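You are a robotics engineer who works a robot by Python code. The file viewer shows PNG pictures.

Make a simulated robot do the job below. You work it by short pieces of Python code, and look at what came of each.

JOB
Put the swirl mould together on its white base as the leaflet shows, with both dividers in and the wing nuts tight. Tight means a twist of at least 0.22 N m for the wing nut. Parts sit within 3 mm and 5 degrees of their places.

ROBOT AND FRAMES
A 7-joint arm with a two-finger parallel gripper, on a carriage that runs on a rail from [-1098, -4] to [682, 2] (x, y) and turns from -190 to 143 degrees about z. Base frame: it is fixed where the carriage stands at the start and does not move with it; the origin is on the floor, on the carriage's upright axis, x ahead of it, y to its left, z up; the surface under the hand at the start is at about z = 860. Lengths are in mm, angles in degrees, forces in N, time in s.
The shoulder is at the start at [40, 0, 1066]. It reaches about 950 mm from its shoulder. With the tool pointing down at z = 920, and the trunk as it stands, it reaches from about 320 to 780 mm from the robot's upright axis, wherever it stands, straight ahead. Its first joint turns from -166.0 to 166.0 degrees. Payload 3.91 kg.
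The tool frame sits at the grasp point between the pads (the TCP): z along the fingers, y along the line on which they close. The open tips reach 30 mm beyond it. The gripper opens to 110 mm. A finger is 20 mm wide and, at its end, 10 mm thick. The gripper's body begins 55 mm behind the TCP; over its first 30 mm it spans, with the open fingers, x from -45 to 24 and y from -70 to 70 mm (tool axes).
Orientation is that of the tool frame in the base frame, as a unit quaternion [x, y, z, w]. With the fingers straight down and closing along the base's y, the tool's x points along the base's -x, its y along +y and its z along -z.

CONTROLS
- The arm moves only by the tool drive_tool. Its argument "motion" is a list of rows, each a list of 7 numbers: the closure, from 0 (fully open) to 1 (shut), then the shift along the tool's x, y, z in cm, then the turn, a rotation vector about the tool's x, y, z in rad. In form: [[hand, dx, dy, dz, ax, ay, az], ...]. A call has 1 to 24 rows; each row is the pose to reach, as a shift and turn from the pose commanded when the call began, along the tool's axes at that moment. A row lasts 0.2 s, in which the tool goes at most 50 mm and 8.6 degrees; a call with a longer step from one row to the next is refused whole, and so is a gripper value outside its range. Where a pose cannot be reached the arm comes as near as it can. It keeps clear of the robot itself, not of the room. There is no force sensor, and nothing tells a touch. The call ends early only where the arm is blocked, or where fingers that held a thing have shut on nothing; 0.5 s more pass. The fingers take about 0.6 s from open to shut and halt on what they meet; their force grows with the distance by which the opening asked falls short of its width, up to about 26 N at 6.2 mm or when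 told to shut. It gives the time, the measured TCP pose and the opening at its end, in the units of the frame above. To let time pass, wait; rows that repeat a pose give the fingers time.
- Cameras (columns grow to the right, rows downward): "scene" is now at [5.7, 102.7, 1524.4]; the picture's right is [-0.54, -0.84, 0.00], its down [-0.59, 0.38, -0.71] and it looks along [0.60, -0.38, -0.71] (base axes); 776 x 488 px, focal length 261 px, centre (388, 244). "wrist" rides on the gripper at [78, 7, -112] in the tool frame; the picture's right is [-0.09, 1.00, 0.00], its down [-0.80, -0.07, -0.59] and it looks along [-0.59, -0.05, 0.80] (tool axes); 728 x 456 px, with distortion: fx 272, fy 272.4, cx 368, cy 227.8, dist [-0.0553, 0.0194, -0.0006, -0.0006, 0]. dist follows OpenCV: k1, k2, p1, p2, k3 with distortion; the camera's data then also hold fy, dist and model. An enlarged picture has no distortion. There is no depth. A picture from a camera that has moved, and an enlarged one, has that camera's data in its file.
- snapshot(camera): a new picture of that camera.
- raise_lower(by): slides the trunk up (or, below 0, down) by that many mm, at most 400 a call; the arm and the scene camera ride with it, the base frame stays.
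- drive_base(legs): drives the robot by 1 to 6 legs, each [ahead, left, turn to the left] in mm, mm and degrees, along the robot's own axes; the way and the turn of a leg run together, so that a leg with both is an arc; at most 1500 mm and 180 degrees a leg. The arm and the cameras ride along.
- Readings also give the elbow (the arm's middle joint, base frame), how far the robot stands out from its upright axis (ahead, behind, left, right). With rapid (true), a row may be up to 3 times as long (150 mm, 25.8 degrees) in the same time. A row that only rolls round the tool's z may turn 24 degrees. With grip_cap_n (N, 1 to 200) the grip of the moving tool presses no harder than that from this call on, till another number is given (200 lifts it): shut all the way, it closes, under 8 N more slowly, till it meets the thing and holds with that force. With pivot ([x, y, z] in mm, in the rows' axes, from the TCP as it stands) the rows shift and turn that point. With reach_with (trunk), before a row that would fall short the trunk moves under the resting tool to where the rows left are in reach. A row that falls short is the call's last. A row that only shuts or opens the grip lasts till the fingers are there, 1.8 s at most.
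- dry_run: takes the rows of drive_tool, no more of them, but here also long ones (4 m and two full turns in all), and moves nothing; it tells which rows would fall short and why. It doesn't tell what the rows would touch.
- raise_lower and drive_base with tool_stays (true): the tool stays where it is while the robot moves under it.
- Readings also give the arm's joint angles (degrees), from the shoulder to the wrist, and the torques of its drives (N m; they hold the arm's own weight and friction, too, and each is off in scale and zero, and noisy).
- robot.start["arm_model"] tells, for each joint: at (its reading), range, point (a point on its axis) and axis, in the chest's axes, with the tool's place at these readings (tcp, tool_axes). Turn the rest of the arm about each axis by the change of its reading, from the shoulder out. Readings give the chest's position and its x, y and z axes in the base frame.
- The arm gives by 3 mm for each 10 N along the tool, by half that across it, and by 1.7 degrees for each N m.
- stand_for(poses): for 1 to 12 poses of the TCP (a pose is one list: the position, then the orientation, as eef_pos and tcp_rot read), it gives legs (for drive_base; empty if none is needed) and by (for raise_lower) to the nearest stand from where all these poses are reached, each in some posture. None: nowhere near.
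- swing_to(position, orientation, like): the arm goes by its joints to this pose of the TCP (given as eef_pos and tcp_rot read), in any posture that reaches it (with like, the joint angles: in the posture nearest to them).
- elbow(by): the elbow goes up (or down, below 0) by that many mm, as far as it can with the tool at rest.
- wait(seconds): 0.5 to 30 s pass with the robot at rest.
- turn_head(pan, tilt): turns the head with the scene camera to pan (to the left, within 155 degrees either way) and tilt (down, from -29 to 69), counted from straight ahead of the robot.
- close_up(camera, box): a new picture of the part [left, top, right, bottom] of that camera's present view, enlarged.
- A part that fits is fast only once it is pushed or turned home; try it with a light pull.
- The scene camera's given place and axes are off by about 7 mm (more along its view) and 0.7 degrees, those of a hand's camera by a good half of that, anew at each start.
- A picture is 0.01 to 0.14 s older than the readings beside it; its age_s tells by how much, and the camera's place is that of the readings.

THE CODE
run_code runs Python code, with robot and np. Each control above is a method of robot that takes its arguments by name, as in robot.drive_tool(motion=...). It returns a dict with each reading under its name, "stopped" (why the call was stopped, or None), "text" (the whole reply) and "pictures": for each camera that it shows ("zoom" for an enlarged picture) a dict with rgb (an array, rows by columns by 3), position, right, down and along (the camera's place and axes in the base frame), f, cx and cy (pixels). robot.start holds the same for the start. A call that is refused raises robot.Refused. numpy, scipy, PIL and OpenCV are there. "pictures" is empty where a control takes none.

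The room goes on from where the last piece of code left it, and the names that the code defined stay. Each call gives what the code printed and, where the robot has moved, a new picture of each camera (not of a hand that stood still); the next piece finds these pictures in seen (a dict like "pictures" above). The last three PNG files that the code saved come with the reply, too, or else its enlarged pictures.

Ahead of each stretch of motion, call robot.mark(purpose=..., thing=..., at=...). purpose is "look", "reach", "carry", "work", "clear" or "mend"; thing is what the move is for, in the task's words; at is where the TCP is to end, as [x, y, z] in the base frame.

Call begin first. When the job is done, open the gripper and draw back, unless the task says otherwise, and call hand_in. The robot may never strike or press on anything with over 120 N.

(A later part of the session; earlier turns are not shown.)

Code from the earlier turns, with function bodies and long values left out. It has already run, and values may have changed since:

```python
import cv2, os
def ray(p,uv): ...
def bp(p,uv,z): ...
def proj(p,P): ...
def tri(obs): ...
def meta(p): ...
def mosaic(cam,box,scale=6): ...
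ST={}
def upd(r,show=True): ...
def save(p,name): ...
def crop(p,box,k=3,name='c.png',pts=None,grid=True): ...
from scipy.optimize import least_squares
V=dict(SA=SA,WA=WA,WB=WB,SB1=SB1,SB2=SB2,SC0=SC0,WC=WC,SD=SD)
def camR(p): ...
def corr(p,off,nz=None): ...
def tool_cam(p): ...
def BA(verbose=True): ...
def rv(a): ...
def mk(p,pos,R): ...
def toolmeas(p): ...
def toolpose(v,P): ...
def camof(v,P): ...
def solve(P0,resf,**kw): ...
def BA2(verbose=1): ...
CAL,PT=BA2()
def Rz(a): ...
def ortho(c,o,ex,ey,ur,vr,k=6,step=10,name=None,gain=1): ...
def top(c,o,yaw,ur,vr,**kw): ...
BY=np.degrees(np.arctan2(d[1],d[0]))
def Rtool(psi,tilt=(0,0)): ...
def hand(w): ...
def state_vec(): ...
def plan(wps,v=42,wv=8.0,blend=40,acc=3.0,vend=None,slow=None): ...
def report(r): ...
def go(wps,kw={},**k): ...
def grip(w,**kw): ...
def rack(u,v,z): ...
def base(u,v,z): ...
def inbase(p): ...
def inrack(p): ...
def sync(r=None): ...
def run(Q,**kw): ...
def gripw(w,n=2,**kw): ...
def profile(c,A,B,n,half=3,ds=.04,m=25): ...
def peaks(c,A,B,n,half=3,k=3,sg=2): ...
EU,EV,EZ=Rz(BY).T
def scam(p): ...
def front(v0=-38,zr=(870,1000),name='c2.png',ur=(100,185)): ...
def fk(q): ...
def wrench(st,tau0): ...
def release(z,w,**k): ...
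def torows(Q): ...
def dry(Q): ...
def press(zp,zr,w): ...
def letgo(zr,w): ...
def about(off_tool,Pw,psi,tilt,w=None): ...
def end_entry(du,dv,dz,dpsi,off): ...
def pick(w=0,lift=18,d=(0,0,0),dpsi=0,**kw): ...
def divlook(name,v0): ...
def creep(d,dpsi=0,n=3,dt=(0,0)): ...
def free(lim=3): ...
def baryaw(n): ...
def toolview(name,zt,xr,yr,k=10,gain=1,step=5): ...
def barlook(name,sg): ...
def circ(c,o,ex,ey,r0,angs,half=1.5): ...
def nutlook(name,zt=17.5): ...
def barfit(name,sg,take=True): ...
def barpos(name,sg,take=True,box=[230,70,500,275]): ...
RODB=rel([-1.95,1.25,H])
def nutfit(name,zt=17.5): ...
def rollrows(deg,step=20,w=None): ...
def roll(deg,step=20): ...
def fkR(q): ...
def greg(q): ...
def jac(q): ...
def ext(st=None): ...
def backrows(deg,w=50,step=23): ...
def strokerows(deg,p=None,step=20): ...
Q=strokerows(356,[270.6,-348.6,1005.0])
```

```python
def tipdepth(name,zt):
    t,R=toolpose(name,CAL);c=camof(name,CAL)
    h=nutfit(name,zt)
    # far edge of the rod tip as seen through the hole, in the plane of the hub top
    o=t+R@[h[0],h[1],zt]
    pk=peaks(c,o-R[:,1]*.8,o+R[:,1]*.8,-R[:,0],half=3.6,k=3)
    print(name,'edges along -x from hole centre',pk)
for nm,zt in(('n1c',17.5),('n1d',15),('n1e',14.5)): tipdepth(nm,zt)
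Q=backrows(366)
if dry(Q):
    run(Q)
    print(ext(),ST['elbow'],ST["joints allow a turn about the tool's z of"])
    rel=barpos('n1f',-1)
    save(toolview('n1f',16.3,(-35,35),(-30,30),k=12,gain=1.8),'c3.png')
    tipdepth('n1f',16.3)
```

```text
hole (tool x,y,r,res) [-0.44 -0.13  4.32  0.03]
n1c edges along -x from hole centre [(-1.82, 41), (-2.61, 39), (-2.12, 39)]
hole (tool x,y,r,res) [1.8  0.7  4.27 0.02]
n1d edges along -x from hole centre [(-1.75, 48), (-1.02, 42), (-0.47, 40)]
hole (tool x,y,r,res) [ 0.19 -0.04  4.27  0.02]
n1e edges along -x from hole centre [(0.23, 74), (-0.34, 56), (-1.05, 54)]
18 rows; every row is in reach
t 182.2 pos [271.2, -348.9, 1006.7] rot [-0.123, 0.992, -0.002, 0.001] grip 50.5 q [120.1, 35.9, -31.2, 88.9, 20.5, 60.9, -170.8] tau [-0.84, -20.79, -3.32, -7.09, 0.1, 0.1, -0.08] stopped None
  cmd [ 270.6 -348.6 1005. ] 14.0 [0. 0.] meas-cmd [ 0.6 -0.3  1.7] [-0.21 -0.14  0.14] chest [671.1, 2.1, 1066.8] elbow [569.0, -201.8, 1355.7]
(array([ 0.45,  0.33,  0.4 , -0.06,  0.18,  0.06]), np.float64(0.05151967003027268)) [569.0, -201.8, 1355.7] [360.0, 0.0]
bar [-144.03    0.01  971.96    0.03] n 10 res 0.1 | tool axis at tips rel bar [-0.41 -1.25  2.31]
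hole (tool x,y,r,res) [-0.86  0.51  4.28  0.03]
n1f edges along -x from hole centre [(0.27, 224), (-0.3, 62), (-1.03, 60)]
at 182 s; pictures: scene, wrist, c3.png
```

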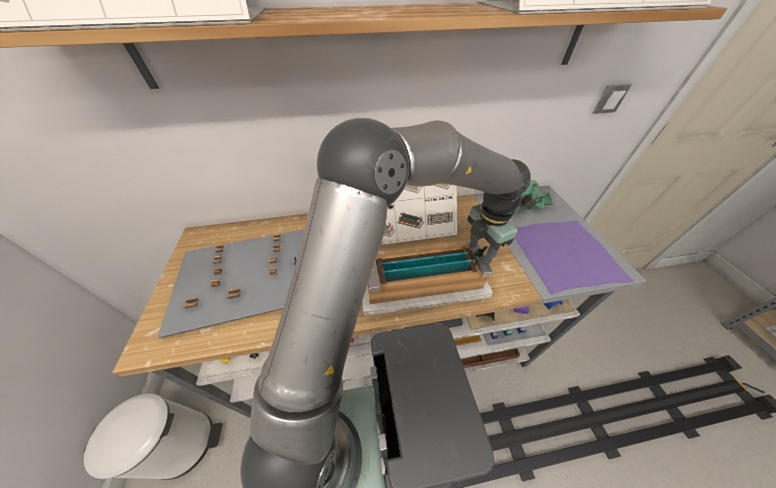

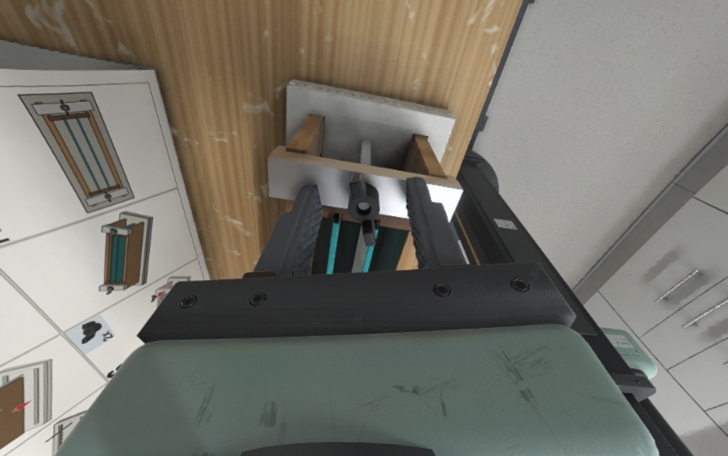

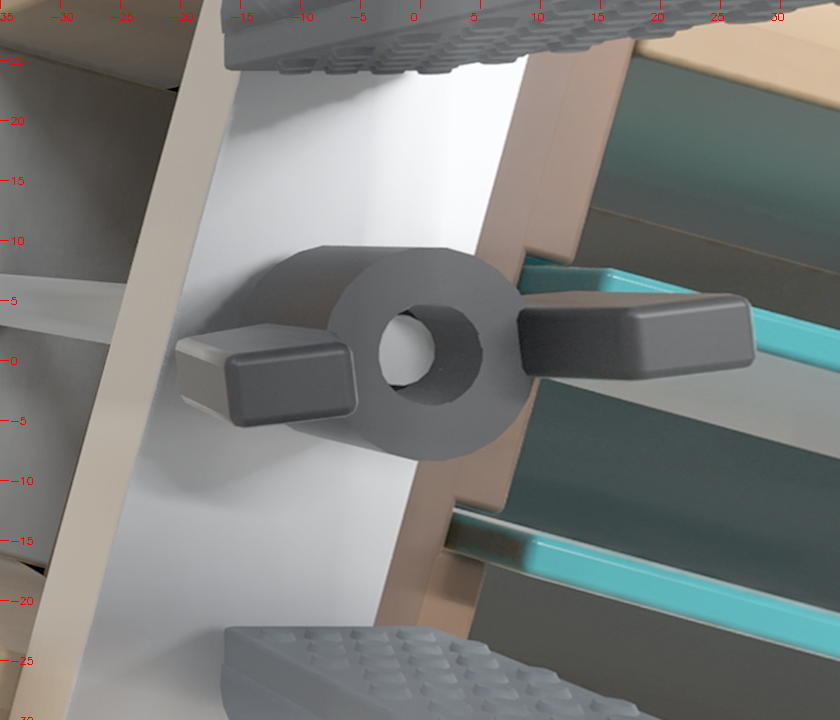

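```python
print(list(V.keys())[-16:])
print(RODB)
for nm in list(V.keys())[-16:]:
    try:
        t,R=toolpose(nm,CAL);print(nm,t,np.degrees(np.arctan2(-R[1,0],-R[0,0])).round(1),V[nm]['rgb'].shape)
    except Exception as e: print(nm,e)
```

```text
['W42', 'W43', 'W44', 'W45', 'W46', 'W47', 'W48', 'W49', 'W50', 'W51', 'W52', 'n1c', 'n1d', 'n1e', 's_n1e', 'n1f']
[ 0.85 -0.29  0.03]
W42 [ 273.33 -351.01 1018.44] -90.9 (1571, 1641, 3)
W43 [ 269.73 -349.31 1000.79] -90.9 (1571, 1641, 3)
W44 [ 270.28 -348.66  992.78] -90.8 (1571, 1641, 3)
W45 [ 887.43 -348.15  897.98] -5.6 (722, 737, 3)
W46 [ 268.95 -349.95 1036.31] -6.0 (722, 737, 3)
W47 [ 268.95 -349.95 1036.31] -6.0 (1253, 1432, 3)
W48 [ 271.04 -349.08 1015.61] -6.1 (1256, 1682, 3)
W49 [ 270.79 -348.58 1011.61] -6.1 (1256, 1682, 3)
W50 [ 270.78 -349.19 1008.57] -6.1 (1256, 1682, 3)
W51 [ 270.68 -349.27 1008.47] -6.2 (1256, 1682, 3)
W52 [ 271.45 -348.18 1007.82] 173.9 (1256, 1682, 3)
n1c [ 270.73 -348.52 1007.64] 8.1 (1256, 1682, 3)
n1d [ 272.42 -349.3  1005.24] 4.0 (1256, 1682, 3)
n1e [ 270.06 -347.83 1002.81] 7.7 (1256, 1682, 3)
s_n1e [ 468.86 -137.83 1205.51] 7.7 (489, 778, 3)
n1f [ 270.47 -349.6  1005.77] 14.1 (1256, 1682, 3)
at 182 s; pictures: none, as the robot has not moved
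```

```python
def baredges(name,sg,zb=971.7):
    """bar centre (u,v,yaw) on the plane z=zb, from both long edges and both ends; also apparent width and length"""
    c=camof(name,CAL);t,R=toolpose(name,CAL);x=np.array([sg*144.3,0,0.,13,57.7])
    segs=[((-9,s),(-2,s),1) for s in(-1,1)]+[((2,s),(9,s),1) for s in(-1,1)]+[((s,v-4),(s,v+4),0) for s in(-1,1) for v in(-52,-44,44,52)]
    def loc(x,a,ax): return np.array([a[0]*x[3],a[1],0]) if ax==0 else np.array([a[0],a[1]*x[4],0])
    def P(x,a,ax): return base(x[0],x[1],zb)+Rz(BY+x[2])@loc(x,a,ax)
    for half in (2.5,1,.5):
        obs=[]
        for a,b,ax in segs:
            n=(EU,EV)[ax];m=(P(x,a,ax)+P(x,b,ax))/2;uv=proj(c,m)[0];d=R.T@(m-c['position'])
            if not(15<uv[0]<c['rgb'].shape[1]-15 and 15<uv[1]<c['rgb'].shape[0]-15) or -d[0]/d[2]>.98: continue
            pk=peaks(c,P(x,a,ax),P(x,b,ax),n,half=half,k=1)
            if pk and pk[0][1]>40: obs.append((a,ax,m+n*pk[0][0]))
        def res(x): return np.r_[[(Rz(BY+x[2]).T@(q-base(x[0],x[1],zb))-loc(x,a,ax))[ax] for a,ax,q in obs],(x[3]-13)*(.5 if half>1 else .02),(x[4]-57.7)*.02]
        so=least_squares(res,x,loss='cauchy',f_scale=.15);x=so.x
    return x,len(obs),np.abs(so.fun).max()
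def hubray(name,sg,zt,zb=971.7):
    x,n,rs=baredges(name,sg,zb);h=nutfit(name,zt);t,R=toolpose(name,CAL);c=camof(name,CAL)
    d=t+R@[h[0],h[1],zt]-c['position'];q=c['position']+d*(zb-c['position'][2])/d[2]
    s=(inbase(q)[:2]-x[:2])*57.7/x[4];sl=np.array([d@EU,d@EV])/-d[2]
    print(name,'bar',x,n,rs.round(2),'s',s,'slope',sl.round(3));return s,sl
obs=[]
for nm,zt,turn in(('W51',17.5,0),('W52',17.5,180),('n1c',17.5,345),('n1d',15,345),('n1e',14.5,695),('n1f',16.3,695)):
    s,sl=hubray(nm,-1,zt);obs.append((nm,turn,s,sl))
A=np.array([[1,o[3][0]] for o in obs[1:]]);b=np.array([o[2][0]+o[3][0]*o[1]/360*1.25 for o in obs[1:]])
x=np.linalg.lstsq(A,b,rcond=None)[0];print('u rod, h at 0',x,'res',A@x-b)
for o in obs: print(o[0],o[1],'hub top over bar',((o[2][0]-x[0])/o[3][0]).round(2))
# hub height from the lower rim
for nm,zt in(('n1d',15),('n1f',16.3)):
    t,R=toolpose(nm,CAL);c=camof(nm,CAL);h=nutfit(nm,zt)
    print('top',circ(c,t+R@[h[0],h[1],zt],R[:,0],R[:,1],9,np.r_[30:151:6,210:331:6],half=.7))
    print('bottom',circ(c,t+R@[h[0],h[1],zt+14],R[:,0],R[:,1],9,np.r_[25:80:4,-75:-40:4],half=.9))
```

```text
hole (tool x,y,r,res) [-0.25 -0.11  4.32  0.03]
W51 bar [-144.83   -0.49    0.06   12.87   57.28] 12 0.18 s [12.64 -3.15] slope [ 0.61 -0.14]
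hole (tool x,y,r,res) [-0.45 -0.1   4.31  0.02]
W52 bar [-145.01    0.72   -0.12   12.89   57.47] 12 0.1 s [-10.7    2.14] slope [-0.62  0.13]
hole (tool x,y,r,res) [-0.44 -0.13  4.32  0.03]
n1c bar [-144.33    0.33   -0.03   12.94   57.64] 12 0.03 s [12.03 -0.12] slope [0.63 0.02]
hole (tool x,y,r,res) [1.8  0.7  4.27 0.02]
n1d bar [-144.76   -0.05    0.12   12.87   57.41] 11 0.02 s [12.11 -0.85] slope [ 0.63 -0.03]
hole (tool x,y,r,res) [ 0.19 -0.04  4.27  0.02]
n1e bar [-145.9     0.74    0.18   12.78   56.99] 12 0.01 s [11.75 -0.09] slope [0.65 0.01]
hole (tool x,y,r,res) [-0.86  0.51  4.28  0.03]
n1f bar [-143.92    0.03    0.08   12.95   57.82] 10 0.03 s [11.46  1.02] slope [0.64 0.09]
u rod, h at 0 [ 0.82 19.13] res [-0.    0.04  0.   -0.08  0.03]
W51 0 hub top over bar 19.27
W52 180 hub top over bar 18.5
n1c 345 hub top over bar 17.86
n1d 345 hub top over bar 17.93
n1e 695 hub top over bar 16.83
n1f 695 hub top over bar 16.66
hole (tool x,y,r,res) [1.8  0.7  4.27 0.02]
top [0.   0.02 8.91 0.04]
bottom [0.09 0.04 8.86 0.03]
hole (tool x,y,r,res) [-0.86  0.51  4.28  0.03]
top [-0.    0.01  8.94  0.03]
bottom [0.16 0.03 8.86 0.04]
at 182 s; pictures: none, as the robot has not moved
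```

```python
UROD=0.82
def hubh(name,sg,zt,urod):
    V[name]=mosaic('wrist',[230,70,500,275]);s,sl=hubray(name,sg,zt);hh=(s[0]-urod)/sl[0];print('hub top over bar',round(hh,2));
    save(toolview(name,zt,(-35,35),(-30,30),k=12,gain=1.8),'c3.png');return hh
Q=strokerows(366)
if dry(Q):
    run(Q);print(ext())
    hubh('n1g',-1,17,UROD);save(toolview('n1g',17,(-35,35),(-30,30),k=12,gain=1.8),'c2.png')
    if abs(ext()[1])<.16:
        Q=backrows(362)
        if dry(Q):
            run(Q);hubh('n1h',-1,18,UROD)
```

```text
21 rows; every row is in reach
t 187.6 pos [271.0, -348.3, 1004.8] rot [-0.069, 0.998, -0.002, -0.002] grip 17.0 q [96.5, 71.1, -91.1, 89.3, 71.3, 91.2, 166.0] tau [-1.96, -24.9, -11.9, -3.17, 0.13, -0.25, -0.16] stopped None
  cmd [ 270.6 -348.6 1005. ] -352.0 [0. 0.] meas-cmd [ 0.4  0.3 -0.2] [-0.24  0.21 -0.09] chest [670.4, 0.4, 1065.4] elbow [632.9, -350.4, 1188.6]
(array([-0.97,  1.38, -6.51, -0.21, -0.42, -0.03]), np.float64(-0.028458003031087004))
hole (tool x,y,r,res) [-0.84 -0.15  4.32  0.03]
n1g bar [-144.84    0.24    0.24   12.88   57.44] 12 0.01 s [10.63 -0.1 ] slope [0.63 0.01]
hub top over bar 15.49
18 rows; every row is in reach
t 192.5 pos [271.1, -348.2, 1005.2] rot [-0.088, 0.996, 0.002, 0.001] grip 49.4 q [121.1, 35.6, -29.6, 88.9, 19.2, 60.8, -165.7] tau [-0.2, -20.74, -2.89, -6.99, 0.05, -0.03, -0.13] stopped None
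  cmd [ 270.6 -348.6 1005. ] 10.0 [0. 0.] meas-cmd [0.5 0.4 0.2] [ 0.24 -0.09  0.1 ] chest [670.5, 0.4, 1065.7] elbow [565.4, -200.8, 1355.1]
hole (tool x,y,r,res) [ 0.69 -0.09  4.28  0.44]
n1h bar [-144.55    0.76    0.12   12.93   57.7 ] 11 0.05 s [8.63 0.16] slope [0.62 0.04]
hub top over bar 12.53
at 193 s; pictures: scene, wrist, c2.png, c3.png
```

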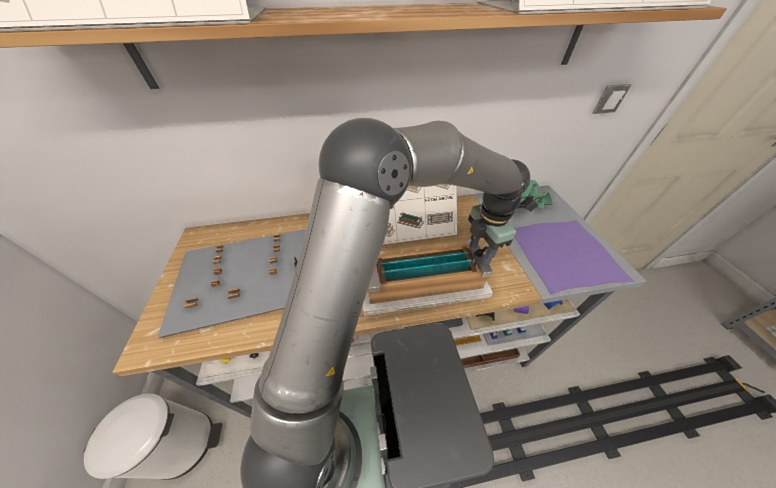

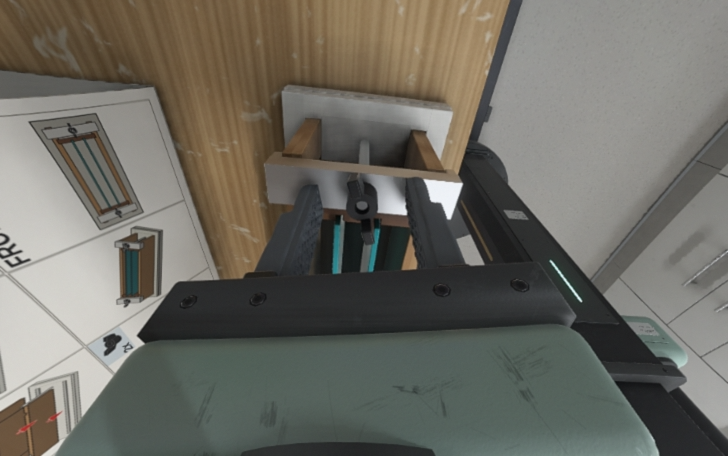

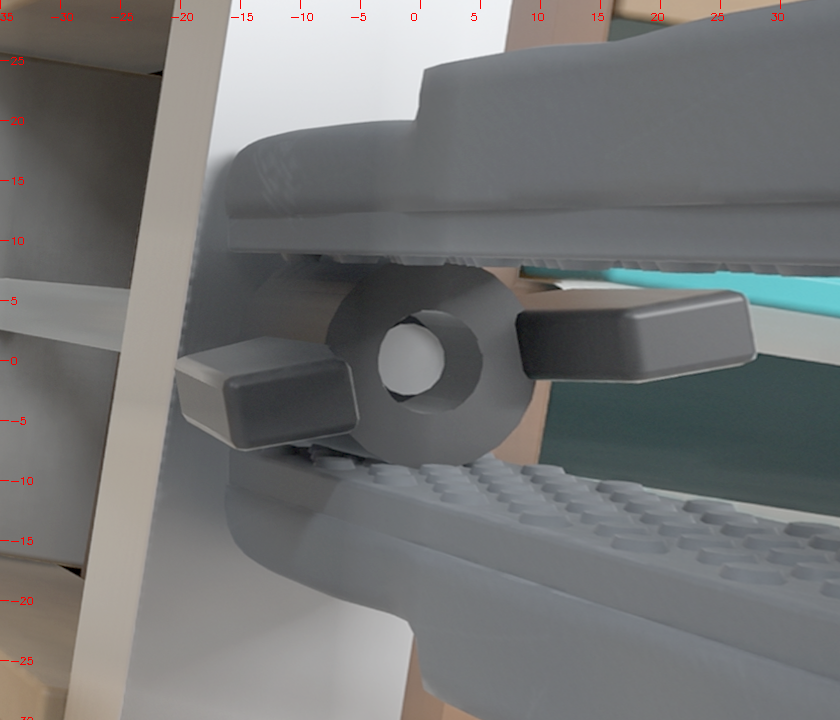

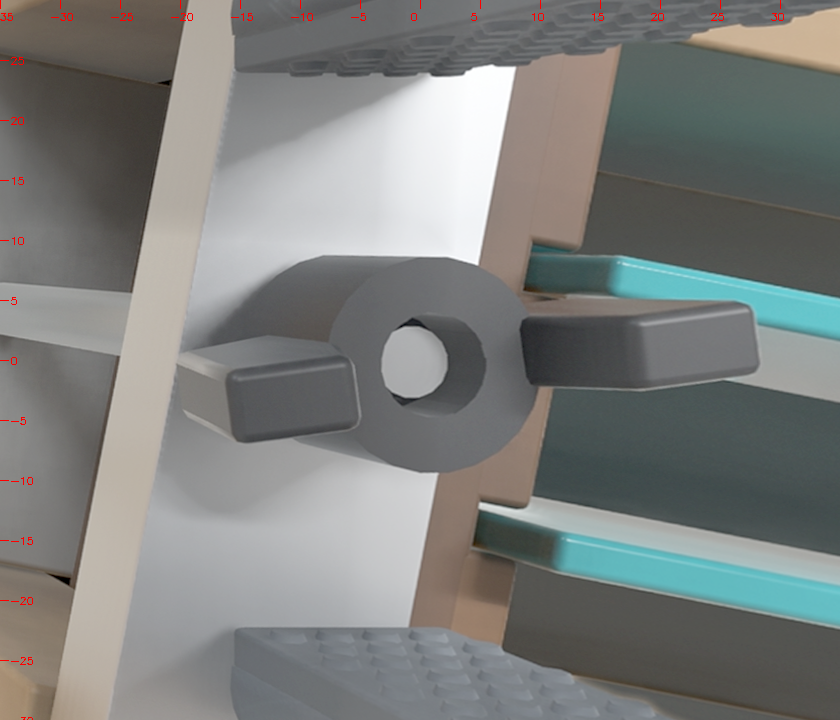

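```python
def nutfit(name,zt=17.5):
    t,R=toolpose(name,CAL);c=camof(name,CAL)
    best=None
    for x0 in(-2,-1,0,1,2):
      for y0 in(-.7,0,.7):
        h=circ(c,t+R@[x0,y0,zt],R[:,0],R[:,1],4.3,np.r_[0:360:10],half=.8);h[:2]+=[x0,y0]
        h2=circ(c,t+R@[h[0],h[1],zt],R[:,0],R[:,1],4.3,np.arange(0,360,10),half=.45);h2[:2]+=h[:2]
        o=circ(c,t+R@[h2[0],h2[1],zt],R[:,0],R[:,1],9,np.r_[30:151:6,210:331:6],half=.5)
        sc=h2[3]+o[3]+abs(h2[2]-4.3)*.3+np.hypot(*o[:2])*.3
        if best is None or sc<best[0]: best=(sc,h2,o)
    print('hole (tool x,y,r,res)',best[1],'hub',best[2]);return best[1]
s,sl=hubray('n1h',-1,18);print((s[0]-UROD)/sl[0])
Q=strokerows(310,[270.9,-348.6,1004.5])
if dry(Q):
    run(Q);print(ext())
    V['n1i']=mosaic('wrist',[230,70,500,275]);save(toolview('n1i',17,(-35,35),(-30,30),k=12,gain=1.8),'c2.png')
```

```text
hole (tool x,y,r,res) [-1.12 -0.38  4.31  0.05] hub [0.04 0.01 9.03 0.03]
n1h bar [-144.55    0.76    0.12   12.93   57.7 ] 11 0.05 s [10.68  0.22] slope [0.64 0.04]
15.47504436048925
19 rows; every row is in reach
t 197.3 pos [270.7, -349.9, 1003.7] rot [-0.498, 0.867, 0.001, -0.001] grip 15.9 q [96.7, 65.1, -84.4, 89.2, 65.0, 85.1, 116.6] tau [-2.38, -21.24, -9.23, -2.22, -0.3, 1.07, -0.01] stopped None
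  cmd [ 270.9 -348.6 1004.5] -300.0 [0. 0.] meas-cmd [-0.2 -1.3 -0.8] [ 0.04  0.16 -0.25] chest [670.1, 0.3, 1065.9] elbow [633.2, -337.1, 1224.8]
(array([-5.62, -0.85, -0.16, -0.15, -0.12,  0.13]), np.float64(0.12144234868922217))
at 197 s; pictures: scene, wrist, c2.png
```

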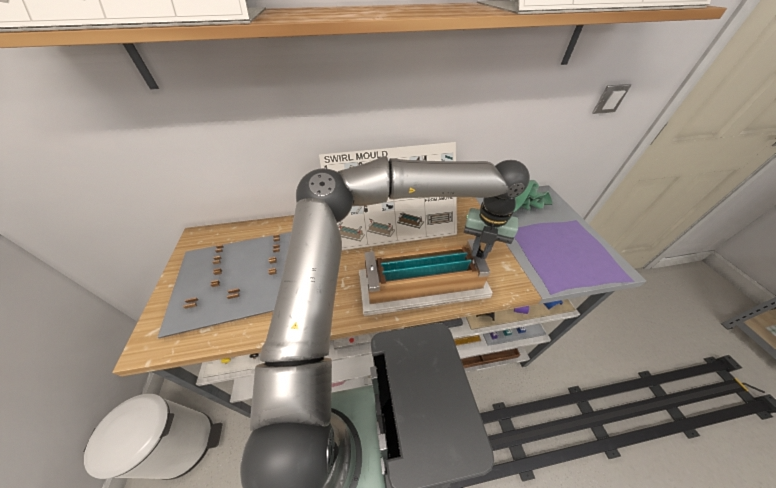

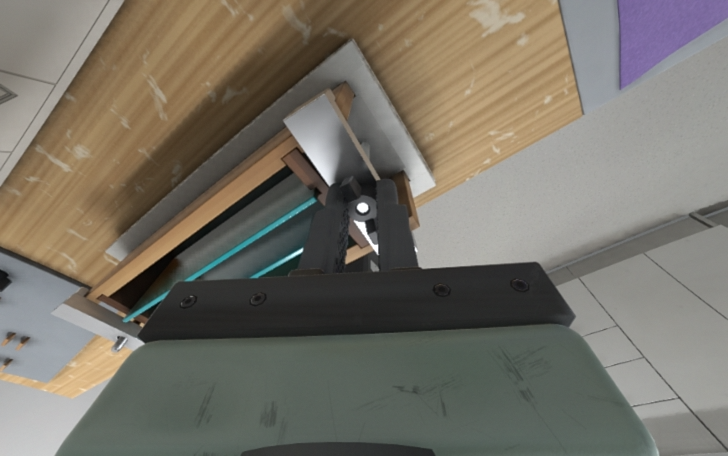

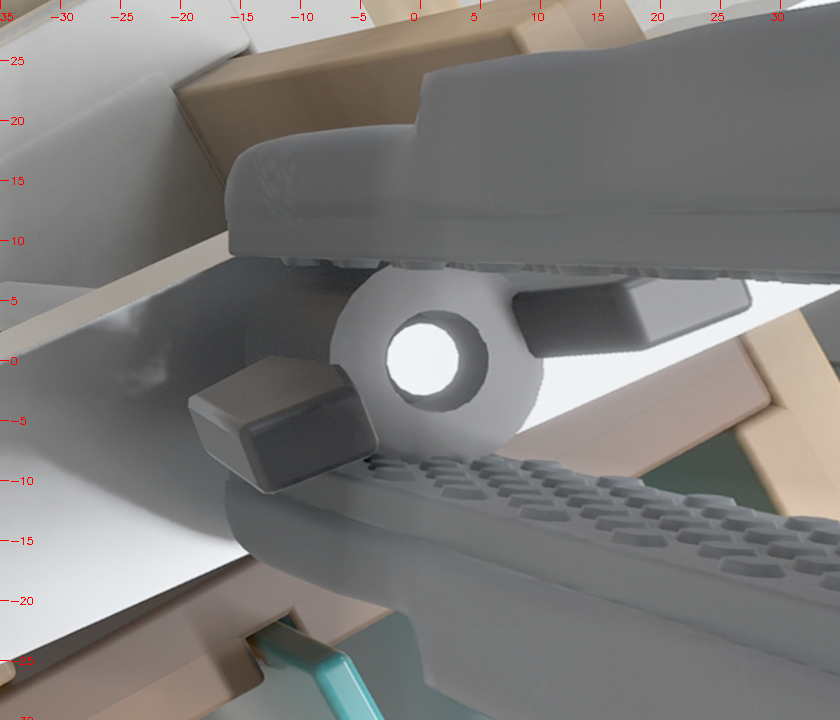

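```python
def wingang(name,zt=17):
    """lag of the wings in the tool frame (deg), from the picture"""
    im=toolview(name,zt-8,(-35,35),(-30,30),k=12,gain=1.8);return im
roll(18,9);print(ext())
V['n1j']=mosaic('wrist',[300,140,421,260]);save(toolview('n1j',17,(-35,35),(-30,30),k=12,gain=1.8),'c2.png')
r=robot.snapshot(camera='wrist');print(r['text'][:600])
```

```text
t 198.1 pos [270.5, -349.7, 1003.7] rot [-0.358, 0.934, 0.0, -0.002] grip 15.9 q [96.6, 66.6, -86.2, 89.2, 66.7, 86.6, 133.6] tau [-1.22, -21.34, -9.09, -2.42, -0.45, 1.07, -0.1] stopped None
  cmd [ 270.9 -348.6 1004.5] -318.0 [0. 0.] meas-cmd [-0.4 -1.1 -0.8] [-0.08  0.21 -0.06] chest [670.3, 1.1, 1065.8] elbow [633.4, -342.6, 1212.0]
(array([-2.96, -0.75, -0.35, -0.28,  0.41,  0.03]), np.float64(0.03148954410583016))
taken
at 198 s; pictures: scene, wrist, c2.png
```

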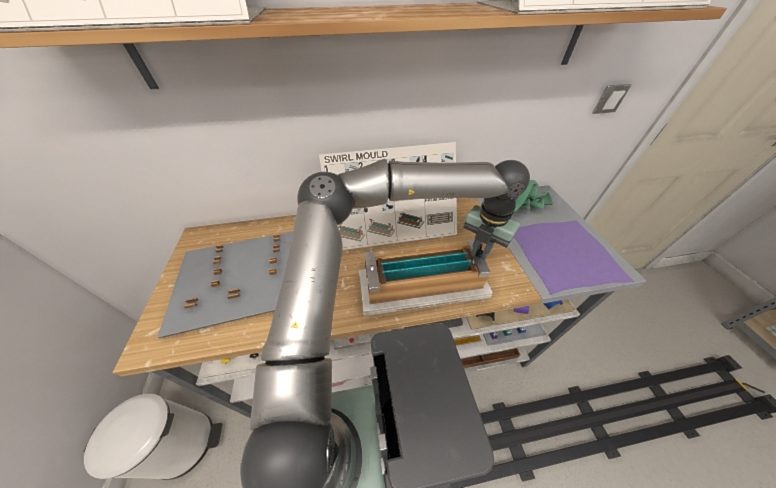

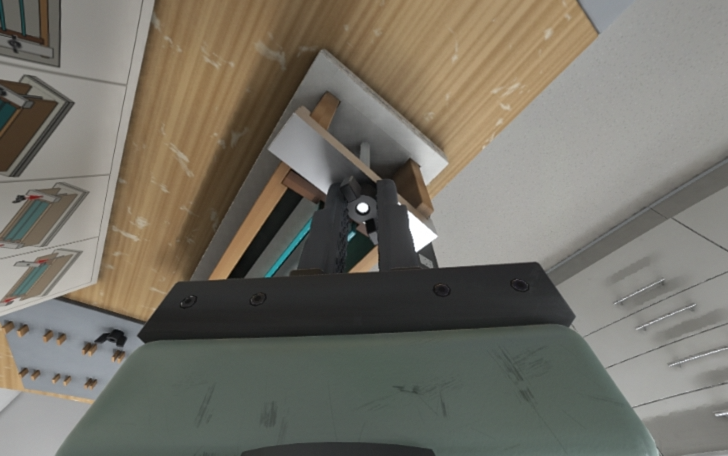

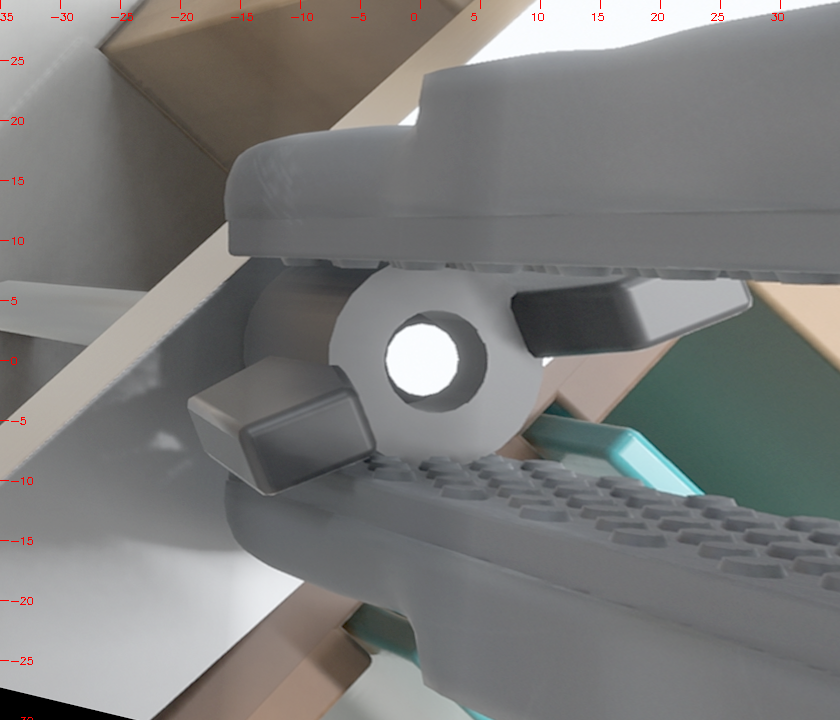

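```python
roll(34,17);e=ext();print(e)
hubh('n1k',-1,17,UROD);save(toolview('n1k',17,(-35,35),(-30,30),k=12,gain=1.8),'c2.png')
```

```text
t 199.1 pos [270.0, -348.7, 1004.2] rot [-0.068, 0.998, 0.001, -0.003] grip 15.9 q [96.4, 70.0, -89.9, 89.3, 70.1, 89.7, 166.4] tau [-2.69, -21.61, -8.42, -2.01, -0.44, 1.53, -0.1] stopped None
  cmd [ 270.9 -348.6 1004.5] -352.0 [0. 0.] meas-cmd [-0.9 -0.1 -0.3] [ 0.09  0.35 -0.2 ] chest [670.1, 1.2, 1065.9] elbow [635.0, -349.2, 1195.1]
(array([-5.87,  0.21, -0.12, -0.37,  0.3 ,  0.03]), np.float64(0.03151803431737024))
hole (tool x,y,r,res) [-1.36 -0.03  4.22  0.06] hub [ 0.11 -0.05  8.9   0.14]
n1k bar [-145.42    0.19   -2.01   12.92   57.4 ] 9 0.44 s [10.99  0.57] slope [0.63 0.02]
hub top over bar 16.06
at 199 s; pictures: scene, wrist, c3.png, c2.png
```

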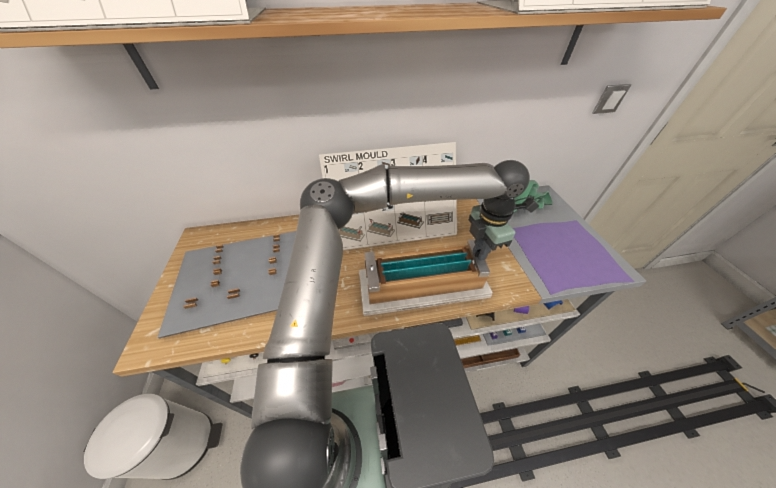

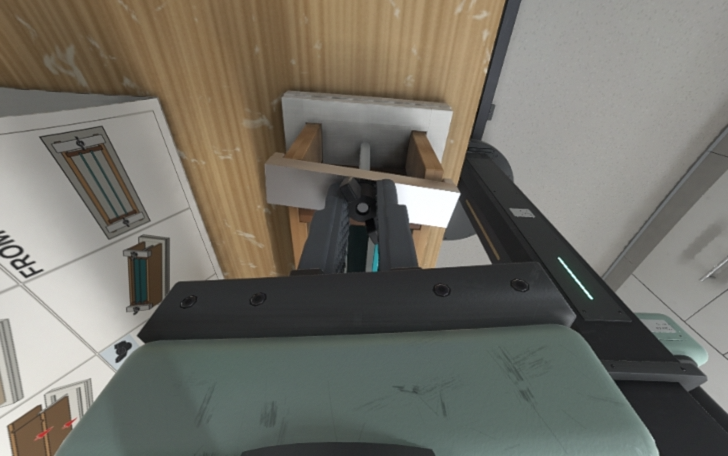

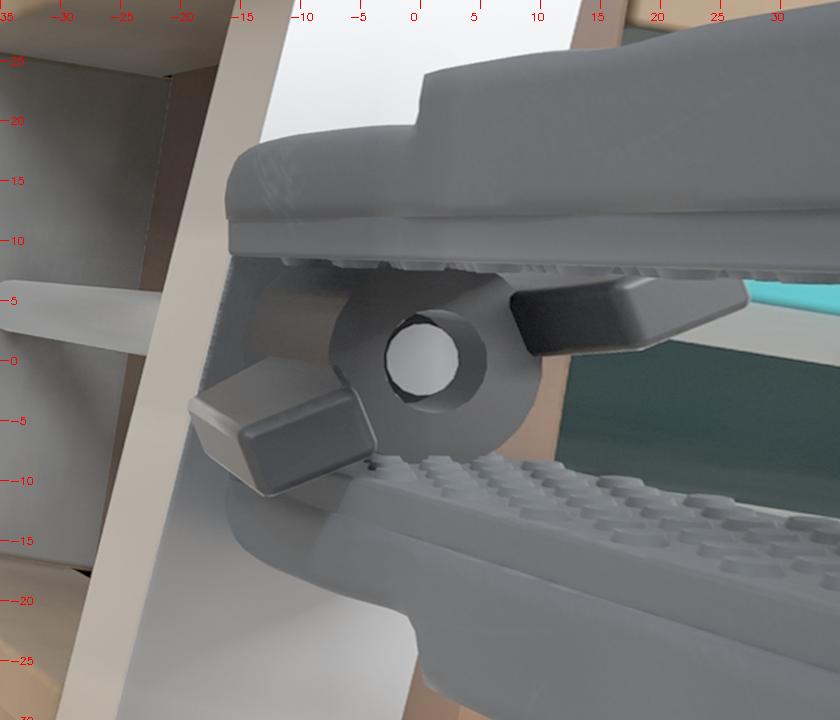

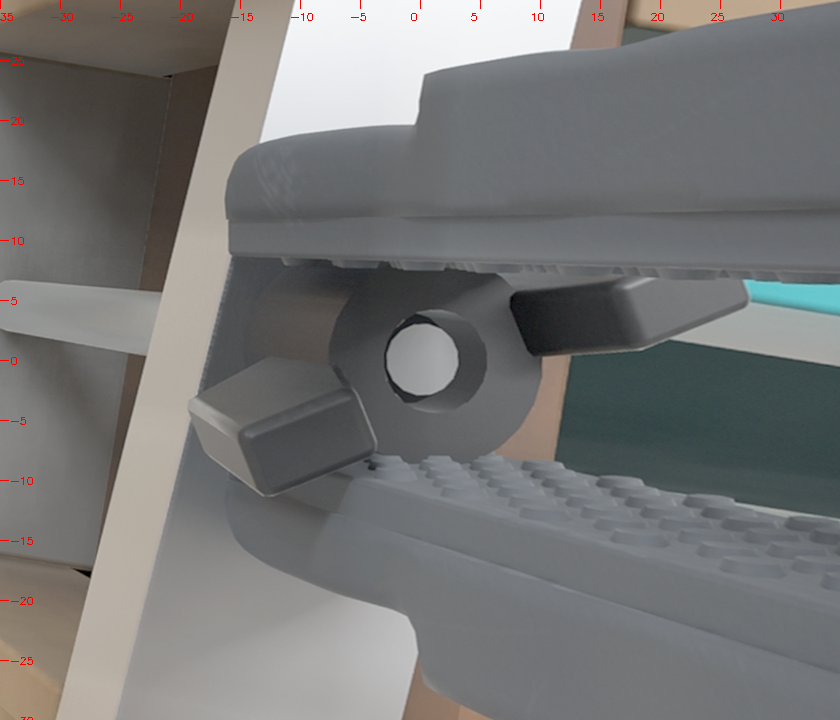

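```python
def baredges(name,sg,zb=971.7,yaws=(0,-2,-4,-6,2,4,6)):
    c=camof(name,CAL);t,R=toolpose(name,CAL);best=None
    segs=[((-9,s),(-2,s),1) for s in(-1,1)]+[((2,s),(9,s),1) for s in(-1,1)]+[((s,v-4),(s,v+4),0) for s in(-1,1) for v in(-52,-44,44,52)]
    def loc(x,a,ax): return np.array([a[0]*x[3],a[1],0]) if ax==0 else np.array([a[0],a[1]*x[4],0])
    def P(x,a,ax): return base(x[0],x[1],zb)+Rz(BY+x[2])@loc(x,a,ax)
    for y0 in yaws:
        x=np.array([sg*144.6,0,y0,13,57.7])
        for half in (2,1,.5):
            obs=[]
            for a,b,ax in segs:
                n=(EU,EV)[ax];m=(P(x,a,ax)+P(x,b,ax))/2;uv=proj(c,m)[0];d=R.T@(m-c['position'])
                if not(15<uv[0]<c['rgb'].shape[1]-15 and 15<uv[1]<c['rgb'].shape[0]-15) or -d[0]/d[2]>.98: continue
                pk=peaks(c,P(x,a,ax),P(x,b,ax),n,half=half,k=1)
                if pk and pk[0][1]>40: obs.append((a,ax,m+n*pk[0][0]))
            def res(x): return np.r_[[(Rz(BY+x[2]).T@(q-base(x[0],x[1],zb))-loc(x,a,ax))[ax] for a,ax,q in obs],(x[3]-13)*(.5 if half>1 else .05),(x[4]-57.7)*.02]
            so=least_squares(res,x,loss='cauchy',f_scale=.15);x=so.x
        sc=(np.abs(so.fun[:-2])<.15).sum()-abs(x[3]/x[4]*57.7-12.95)*3
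        if best is None or sc>best[0]: best=(sc,x,len(obs),np.abs(so.fun).max())
    return best[1:]
s,sl=hubray('n1k',-1,17);print((s[0]-UROD)/sl[0],toolpose('n1k',CAL)[0])
S=mosaic('scene',[440,235,520,300]);V['s_n1k']=S;save(S['rgb'],'c1.png')
save(ortho(camof('n1k',CAL),base(-144.2,0,971.7),EU,EV,(-40,40),(-70,70),k=7,step=10,gain=1.3),'c2.png')
save(ortho(camof('n1i',CAL),base(-144.2,0,971.7),EU,EV,(-40,40),(-70,70),k=7,step=10,gain=1.3),'c3.png')
```

```text
hole (tool x,y,r,res) [-1.36 -0.03  4.22  0.06] hub [ 0.11 -0.05  8.9   0.14]
n1k bar [-142.61   -0.08   -5.26   12.91   57.52] 12 0.02 s [8.15 0.84] slope [0.63 0.02]
11.571349028104851 [ 269.62 -348.15 1003.97]
at 199 s; pictures: c1.png, c2.png, c3.png
```

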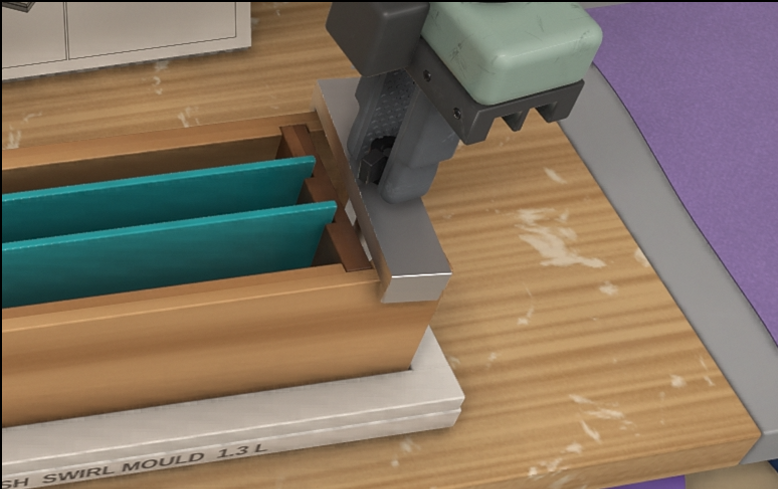

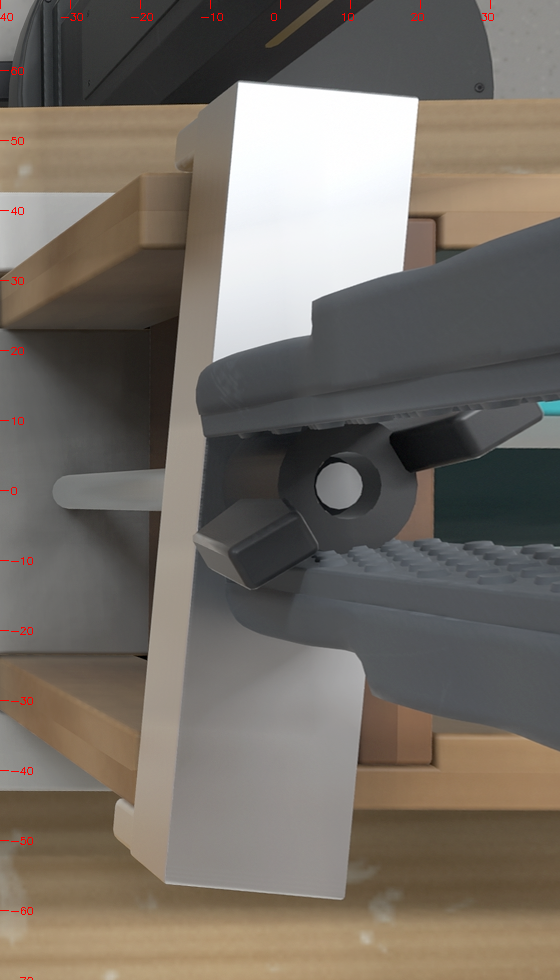

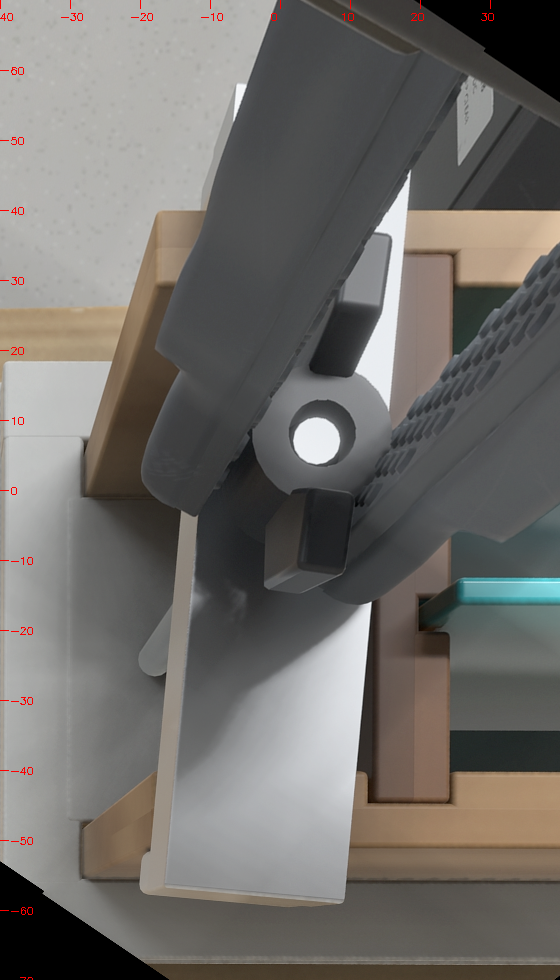

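```python
ims=[]
for nm in('n1h','n1k'):
    ims.append(np.array(toolview(nm,30,(-25,5),(-38,38),k=12,gain=1.8,step=2)))
    print(nm,V[nm]['state']['grip_width'])
save(np.hstack(ims),'c1.png')
save(ortho(camof('W44',CAL),base(-144.2,0,970.3),EU,EV,(-45,60),(-45,45),k=9,step=5,gain=1.3),'c2.png')
print(V['W44']['state'])
c=scam(V['s_n1k']);t,R=toolpose('n1k',CAL)
im=cv2.resize(V['s_n1k']['rgb'],None,fx=3,fy=3,interpolation=cv2.INTER_CUBIC)
def seg(a,b,col):
    p=(proj(c,np.array([a,b]))+.5)*3-.5;cv2.line(im,tuple((p[0]*16).astype(int).tolist()),tuple((p[1]*16).astype(int).tolist()),col,1,cv2.LINE_AA,4)
B=[base(-142.6,-.1,971.7)+Rz(BY-5.26)@[a*13,b*57.5,0] for a,b in((1,1),(1,-1),(-1,-1),(-1,1))]
for i in range(4): seg(B[i],B[(i+1)%4],(255,0,0))
F=[t+R@[a*10,b,30] for a,b in((1,9),(1,19),(-1,19),(-1,9))]
for i in range(4): seg(F[i],F[(i+1)%4],(0,255,0))
save(im[200:950,800:1500],'c3.png')
```

```text
n1h 49.4
n1k 15.9
{'stopped': None, 't': 146.3, 'eef_pos': [270.0, -348.9, 992.6], 'tcp_rot': [0.712, 0.702, 0.002, -0.001], 'grip_width': 25.3, 'joint angles': [109.2, 43.1, -49.3, 89.3, 34.9, 64.2, -75.5], 'joint torques': [0.21, -17.39, -3.49, -4.61, 0.07, -0.22, -0.27], 'elbow': [589.7, -248.9, 1325.7], 'trunk travel left (down, up)': [-511.0, 79.0], 'robot x, y, heading': [670.9, -0.9, 0.1], 'stands out': [222.0, 1979.0, 220.0, 399.0], 'chest position': [671.0, 2.4, 1066.3], 'chest axes': [[1.0, 0.0, -0.0003], [0.0, 1.0, -0.0002], [0.0003, 0.0002, 1.0]], 'head pan, tilt': [-100.0, 48.0], "joints allow a turn about the tool's z of": [270.0, -110.0], 'stopped in row 4': 'the held thing left the tool; the commanded pose is now the measured one'}
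at 199 s; pictures: c1.png, c2.png, c3.png
```

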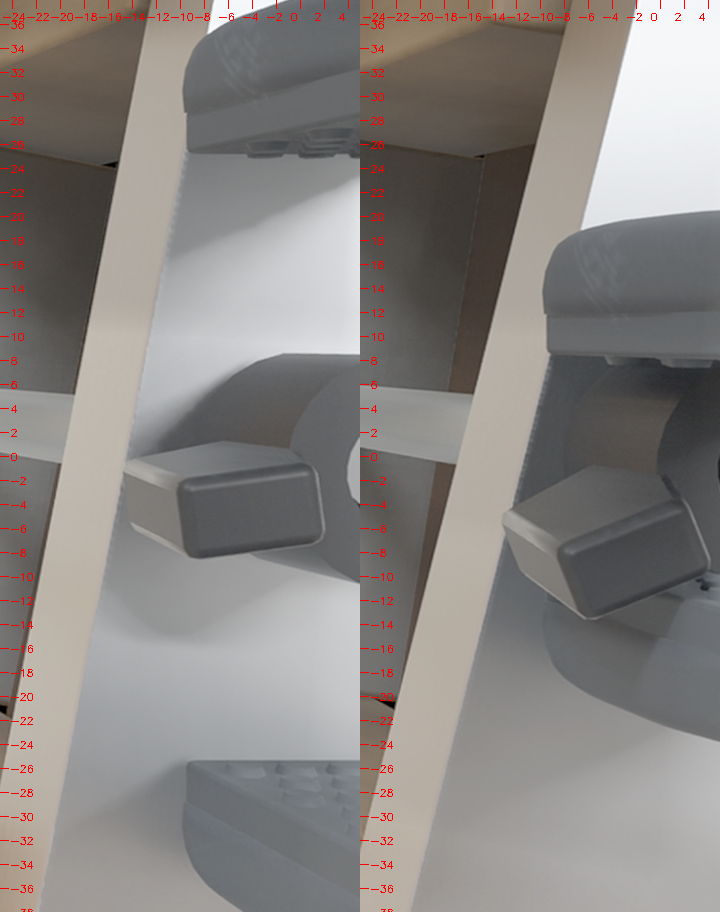

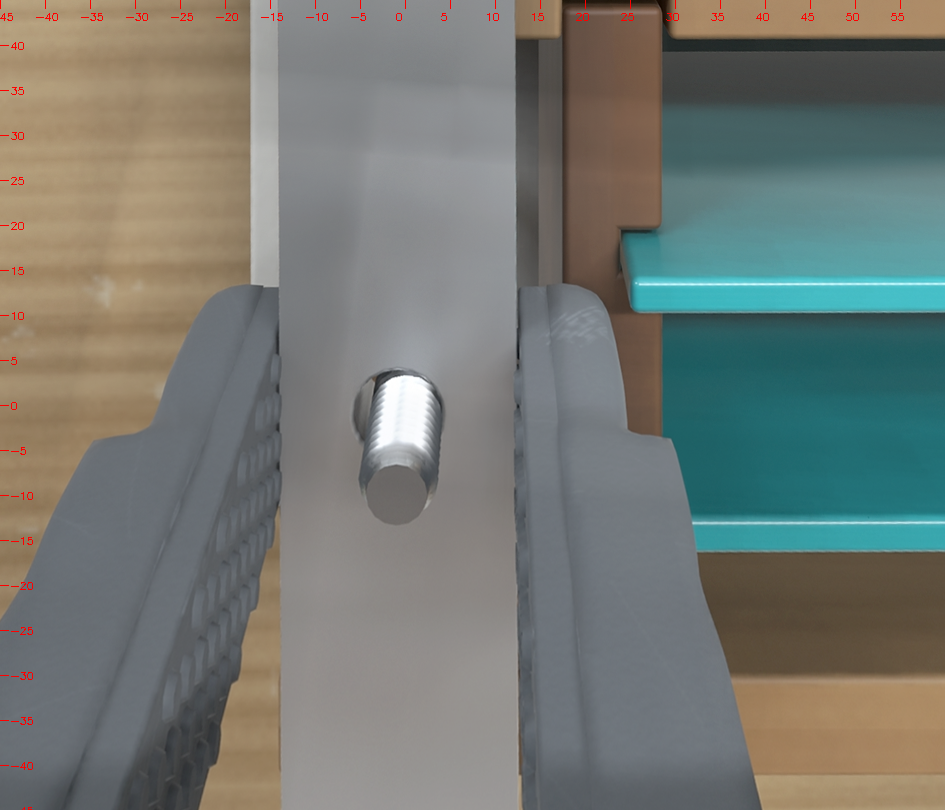

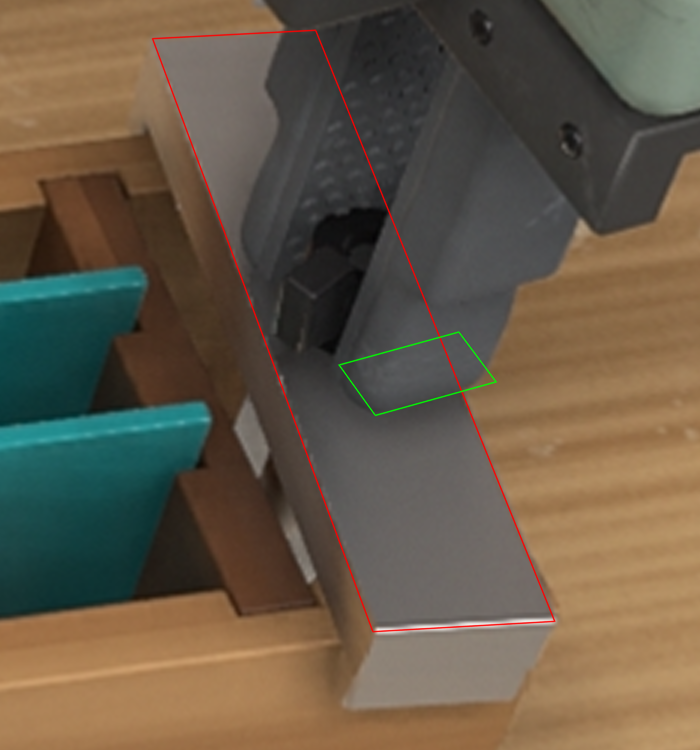

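```python
robot.mark(purpose='mend',thing='first clamp bar (turned 5 degrees)',at=[271.0,-348.7,996])
q=state_vec();rows=rollrows(-38,19);q=rows[-1].copy();q[6]=50;rows.append(q.copy())
dg=-91-q[3];n=11;sp=np.ones(n);sp[0]=sp[-1]=.6
for a in np.cumsum(sp)/sp.sum()*dg: rows.append(q+np.r_[0,0,0,a,0,0,0])
if dry(rows):
    run(rows);print(ext())
    V['n1l']=mosaic('wrist',[230,70,500,275]);print(baredges('n1l',-1),inbase(toolpose('n1l',CAL)[0]))
    save(toolview('n1l',33,(-45,45),(-45,45),k=9,gain=1.5),'c2.png');nutfit('n1l',18.5)
```

```text
15 rows; every row is in reach
t 202.7 pos [270.5, -348.4, 1003.7] rot [0.711, 0.703, 0.0, 0.0] grip 49.9 q [109.2, 41.8, -49.3, 89.0, 33.9, 65.2, -75.1] tau [-1.22, -21.03, -5.39, -6.2, -0.12, -0.07, -0.08] stopped None
  cmd [ 270.9 -348.6 1004.5] -91.0 [0. 0.] meas-cmd [-0.4  0.2 -0.8] [0.   0.   0.35] chest [670.6, 1.2, 1065.8] elbow [597.8, -245.0, 1334.4]
(array([-1.19, -0.43, -0.15, -0.07, -0.36,  0.05]), np.float64(0.051412905989966964))
(array([-144.26,   -1.26,   -2.41,   12.94,   57.3 ]), 12, np.float64(0.032998402124055914)) [-144.84   -0.03 1003.95]
hole (tool x,y,r,res) [-1.06 -0.39  4.33  0.03] hub [0.03 0.02 9.   0.02]
at 203 s; pictures: scene, wrist, c2.png
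```

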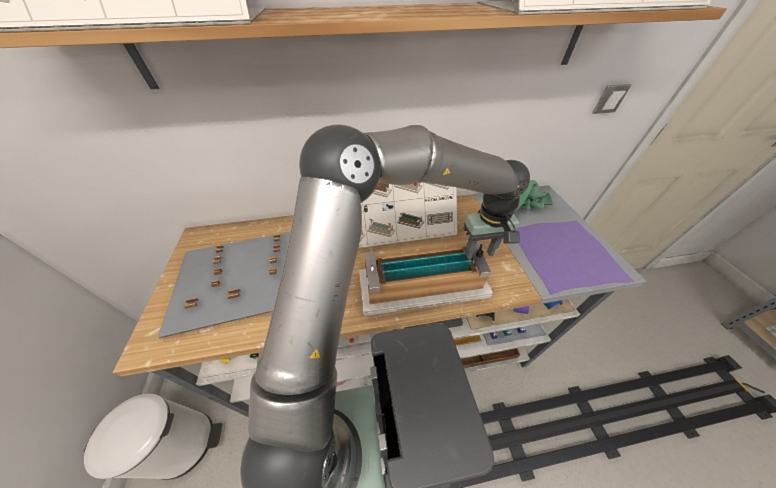

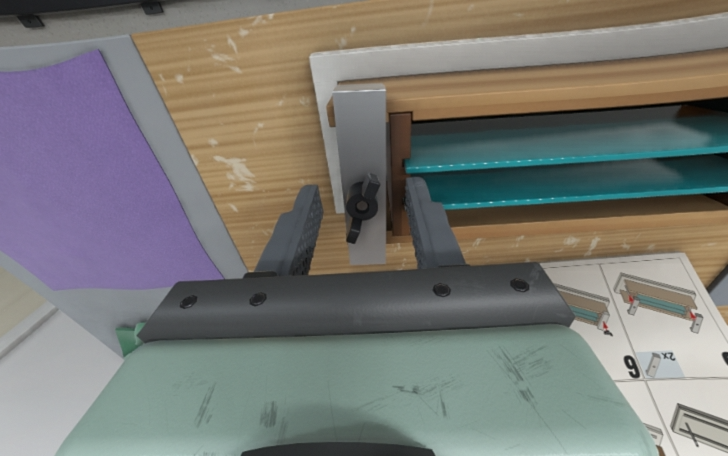

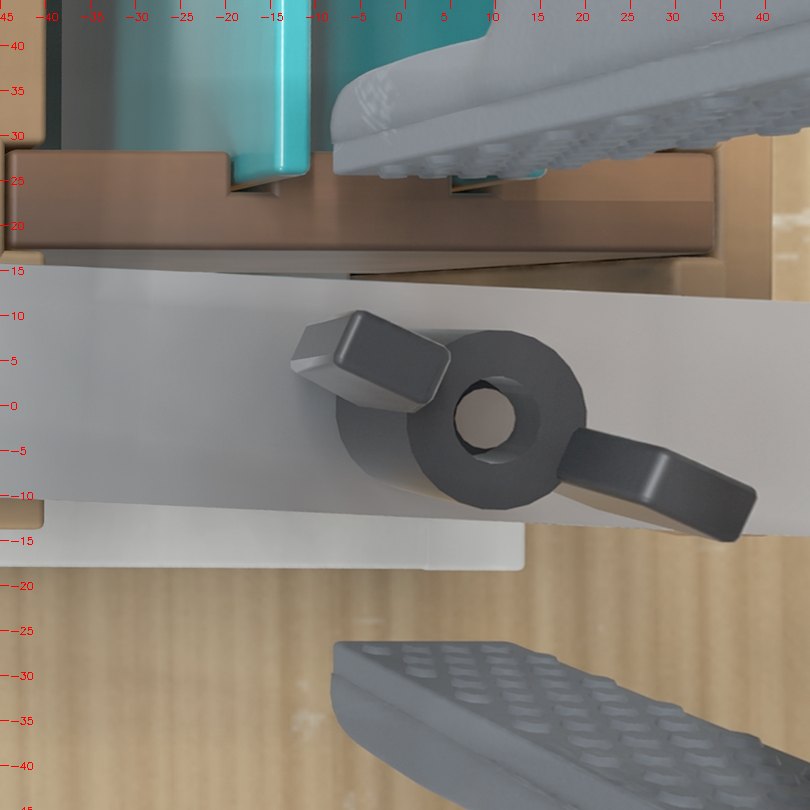

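```python
ims=[]
for nm in('n1g','n1k'):
    ims.append(np.array(ortho(camof(nm,CAL),base(-157.5,0,960),-EV,EZ,(-65,65),(-25,25),k=10,step=5,gain=1.4)))
save(np.vstack(ims),'c1.png')
S=mosaic('scene',[440,235,520,300]);V['s_n1l']=S;save(S['rgb'],'c2.png')
for nm in('n1c','n1g','n1h','n1k','n1l'):
    c=camof(nm,CAL)
    print(nm,[[ (p[0]+s*43,p[1]) for p in peaks(c,base(-112,s*43,960.2),base(-104,s*43,960.2),EV,half=9,k=3)] for s in(1,-1)])
```

```text
n1c [[(38.47, 147), (49.41, 70), (43.64, 64)], [(-50.07, 198), (-38.43, 135), (-39.18, 89)]]
n1g [[(38.32, 127), (49.19, 80), (43.47, 57)], [(-49.89, 224), (-38.51, 121), (-38.22, 115)]]
n1h [[(38.269999999999996, 92), (38.86, 87), (40.46, 73)], [(-38.12, 21), (-42.15, 15), (-44.03, 13)]]
n1k [[(38.09, 118), (43.25, 61), (49.0, 60)], [(-49.2, 204), (-37.78, 130), (-37.61, 127)]]
n1l [[(37.19, 277), (35.3, 211), (47.980000000000004, 113)], [(-42.9, 8), (-41.21, 6), (-51.88, 6)]]
at 203 s; pictures: c1.png, c2.png
```

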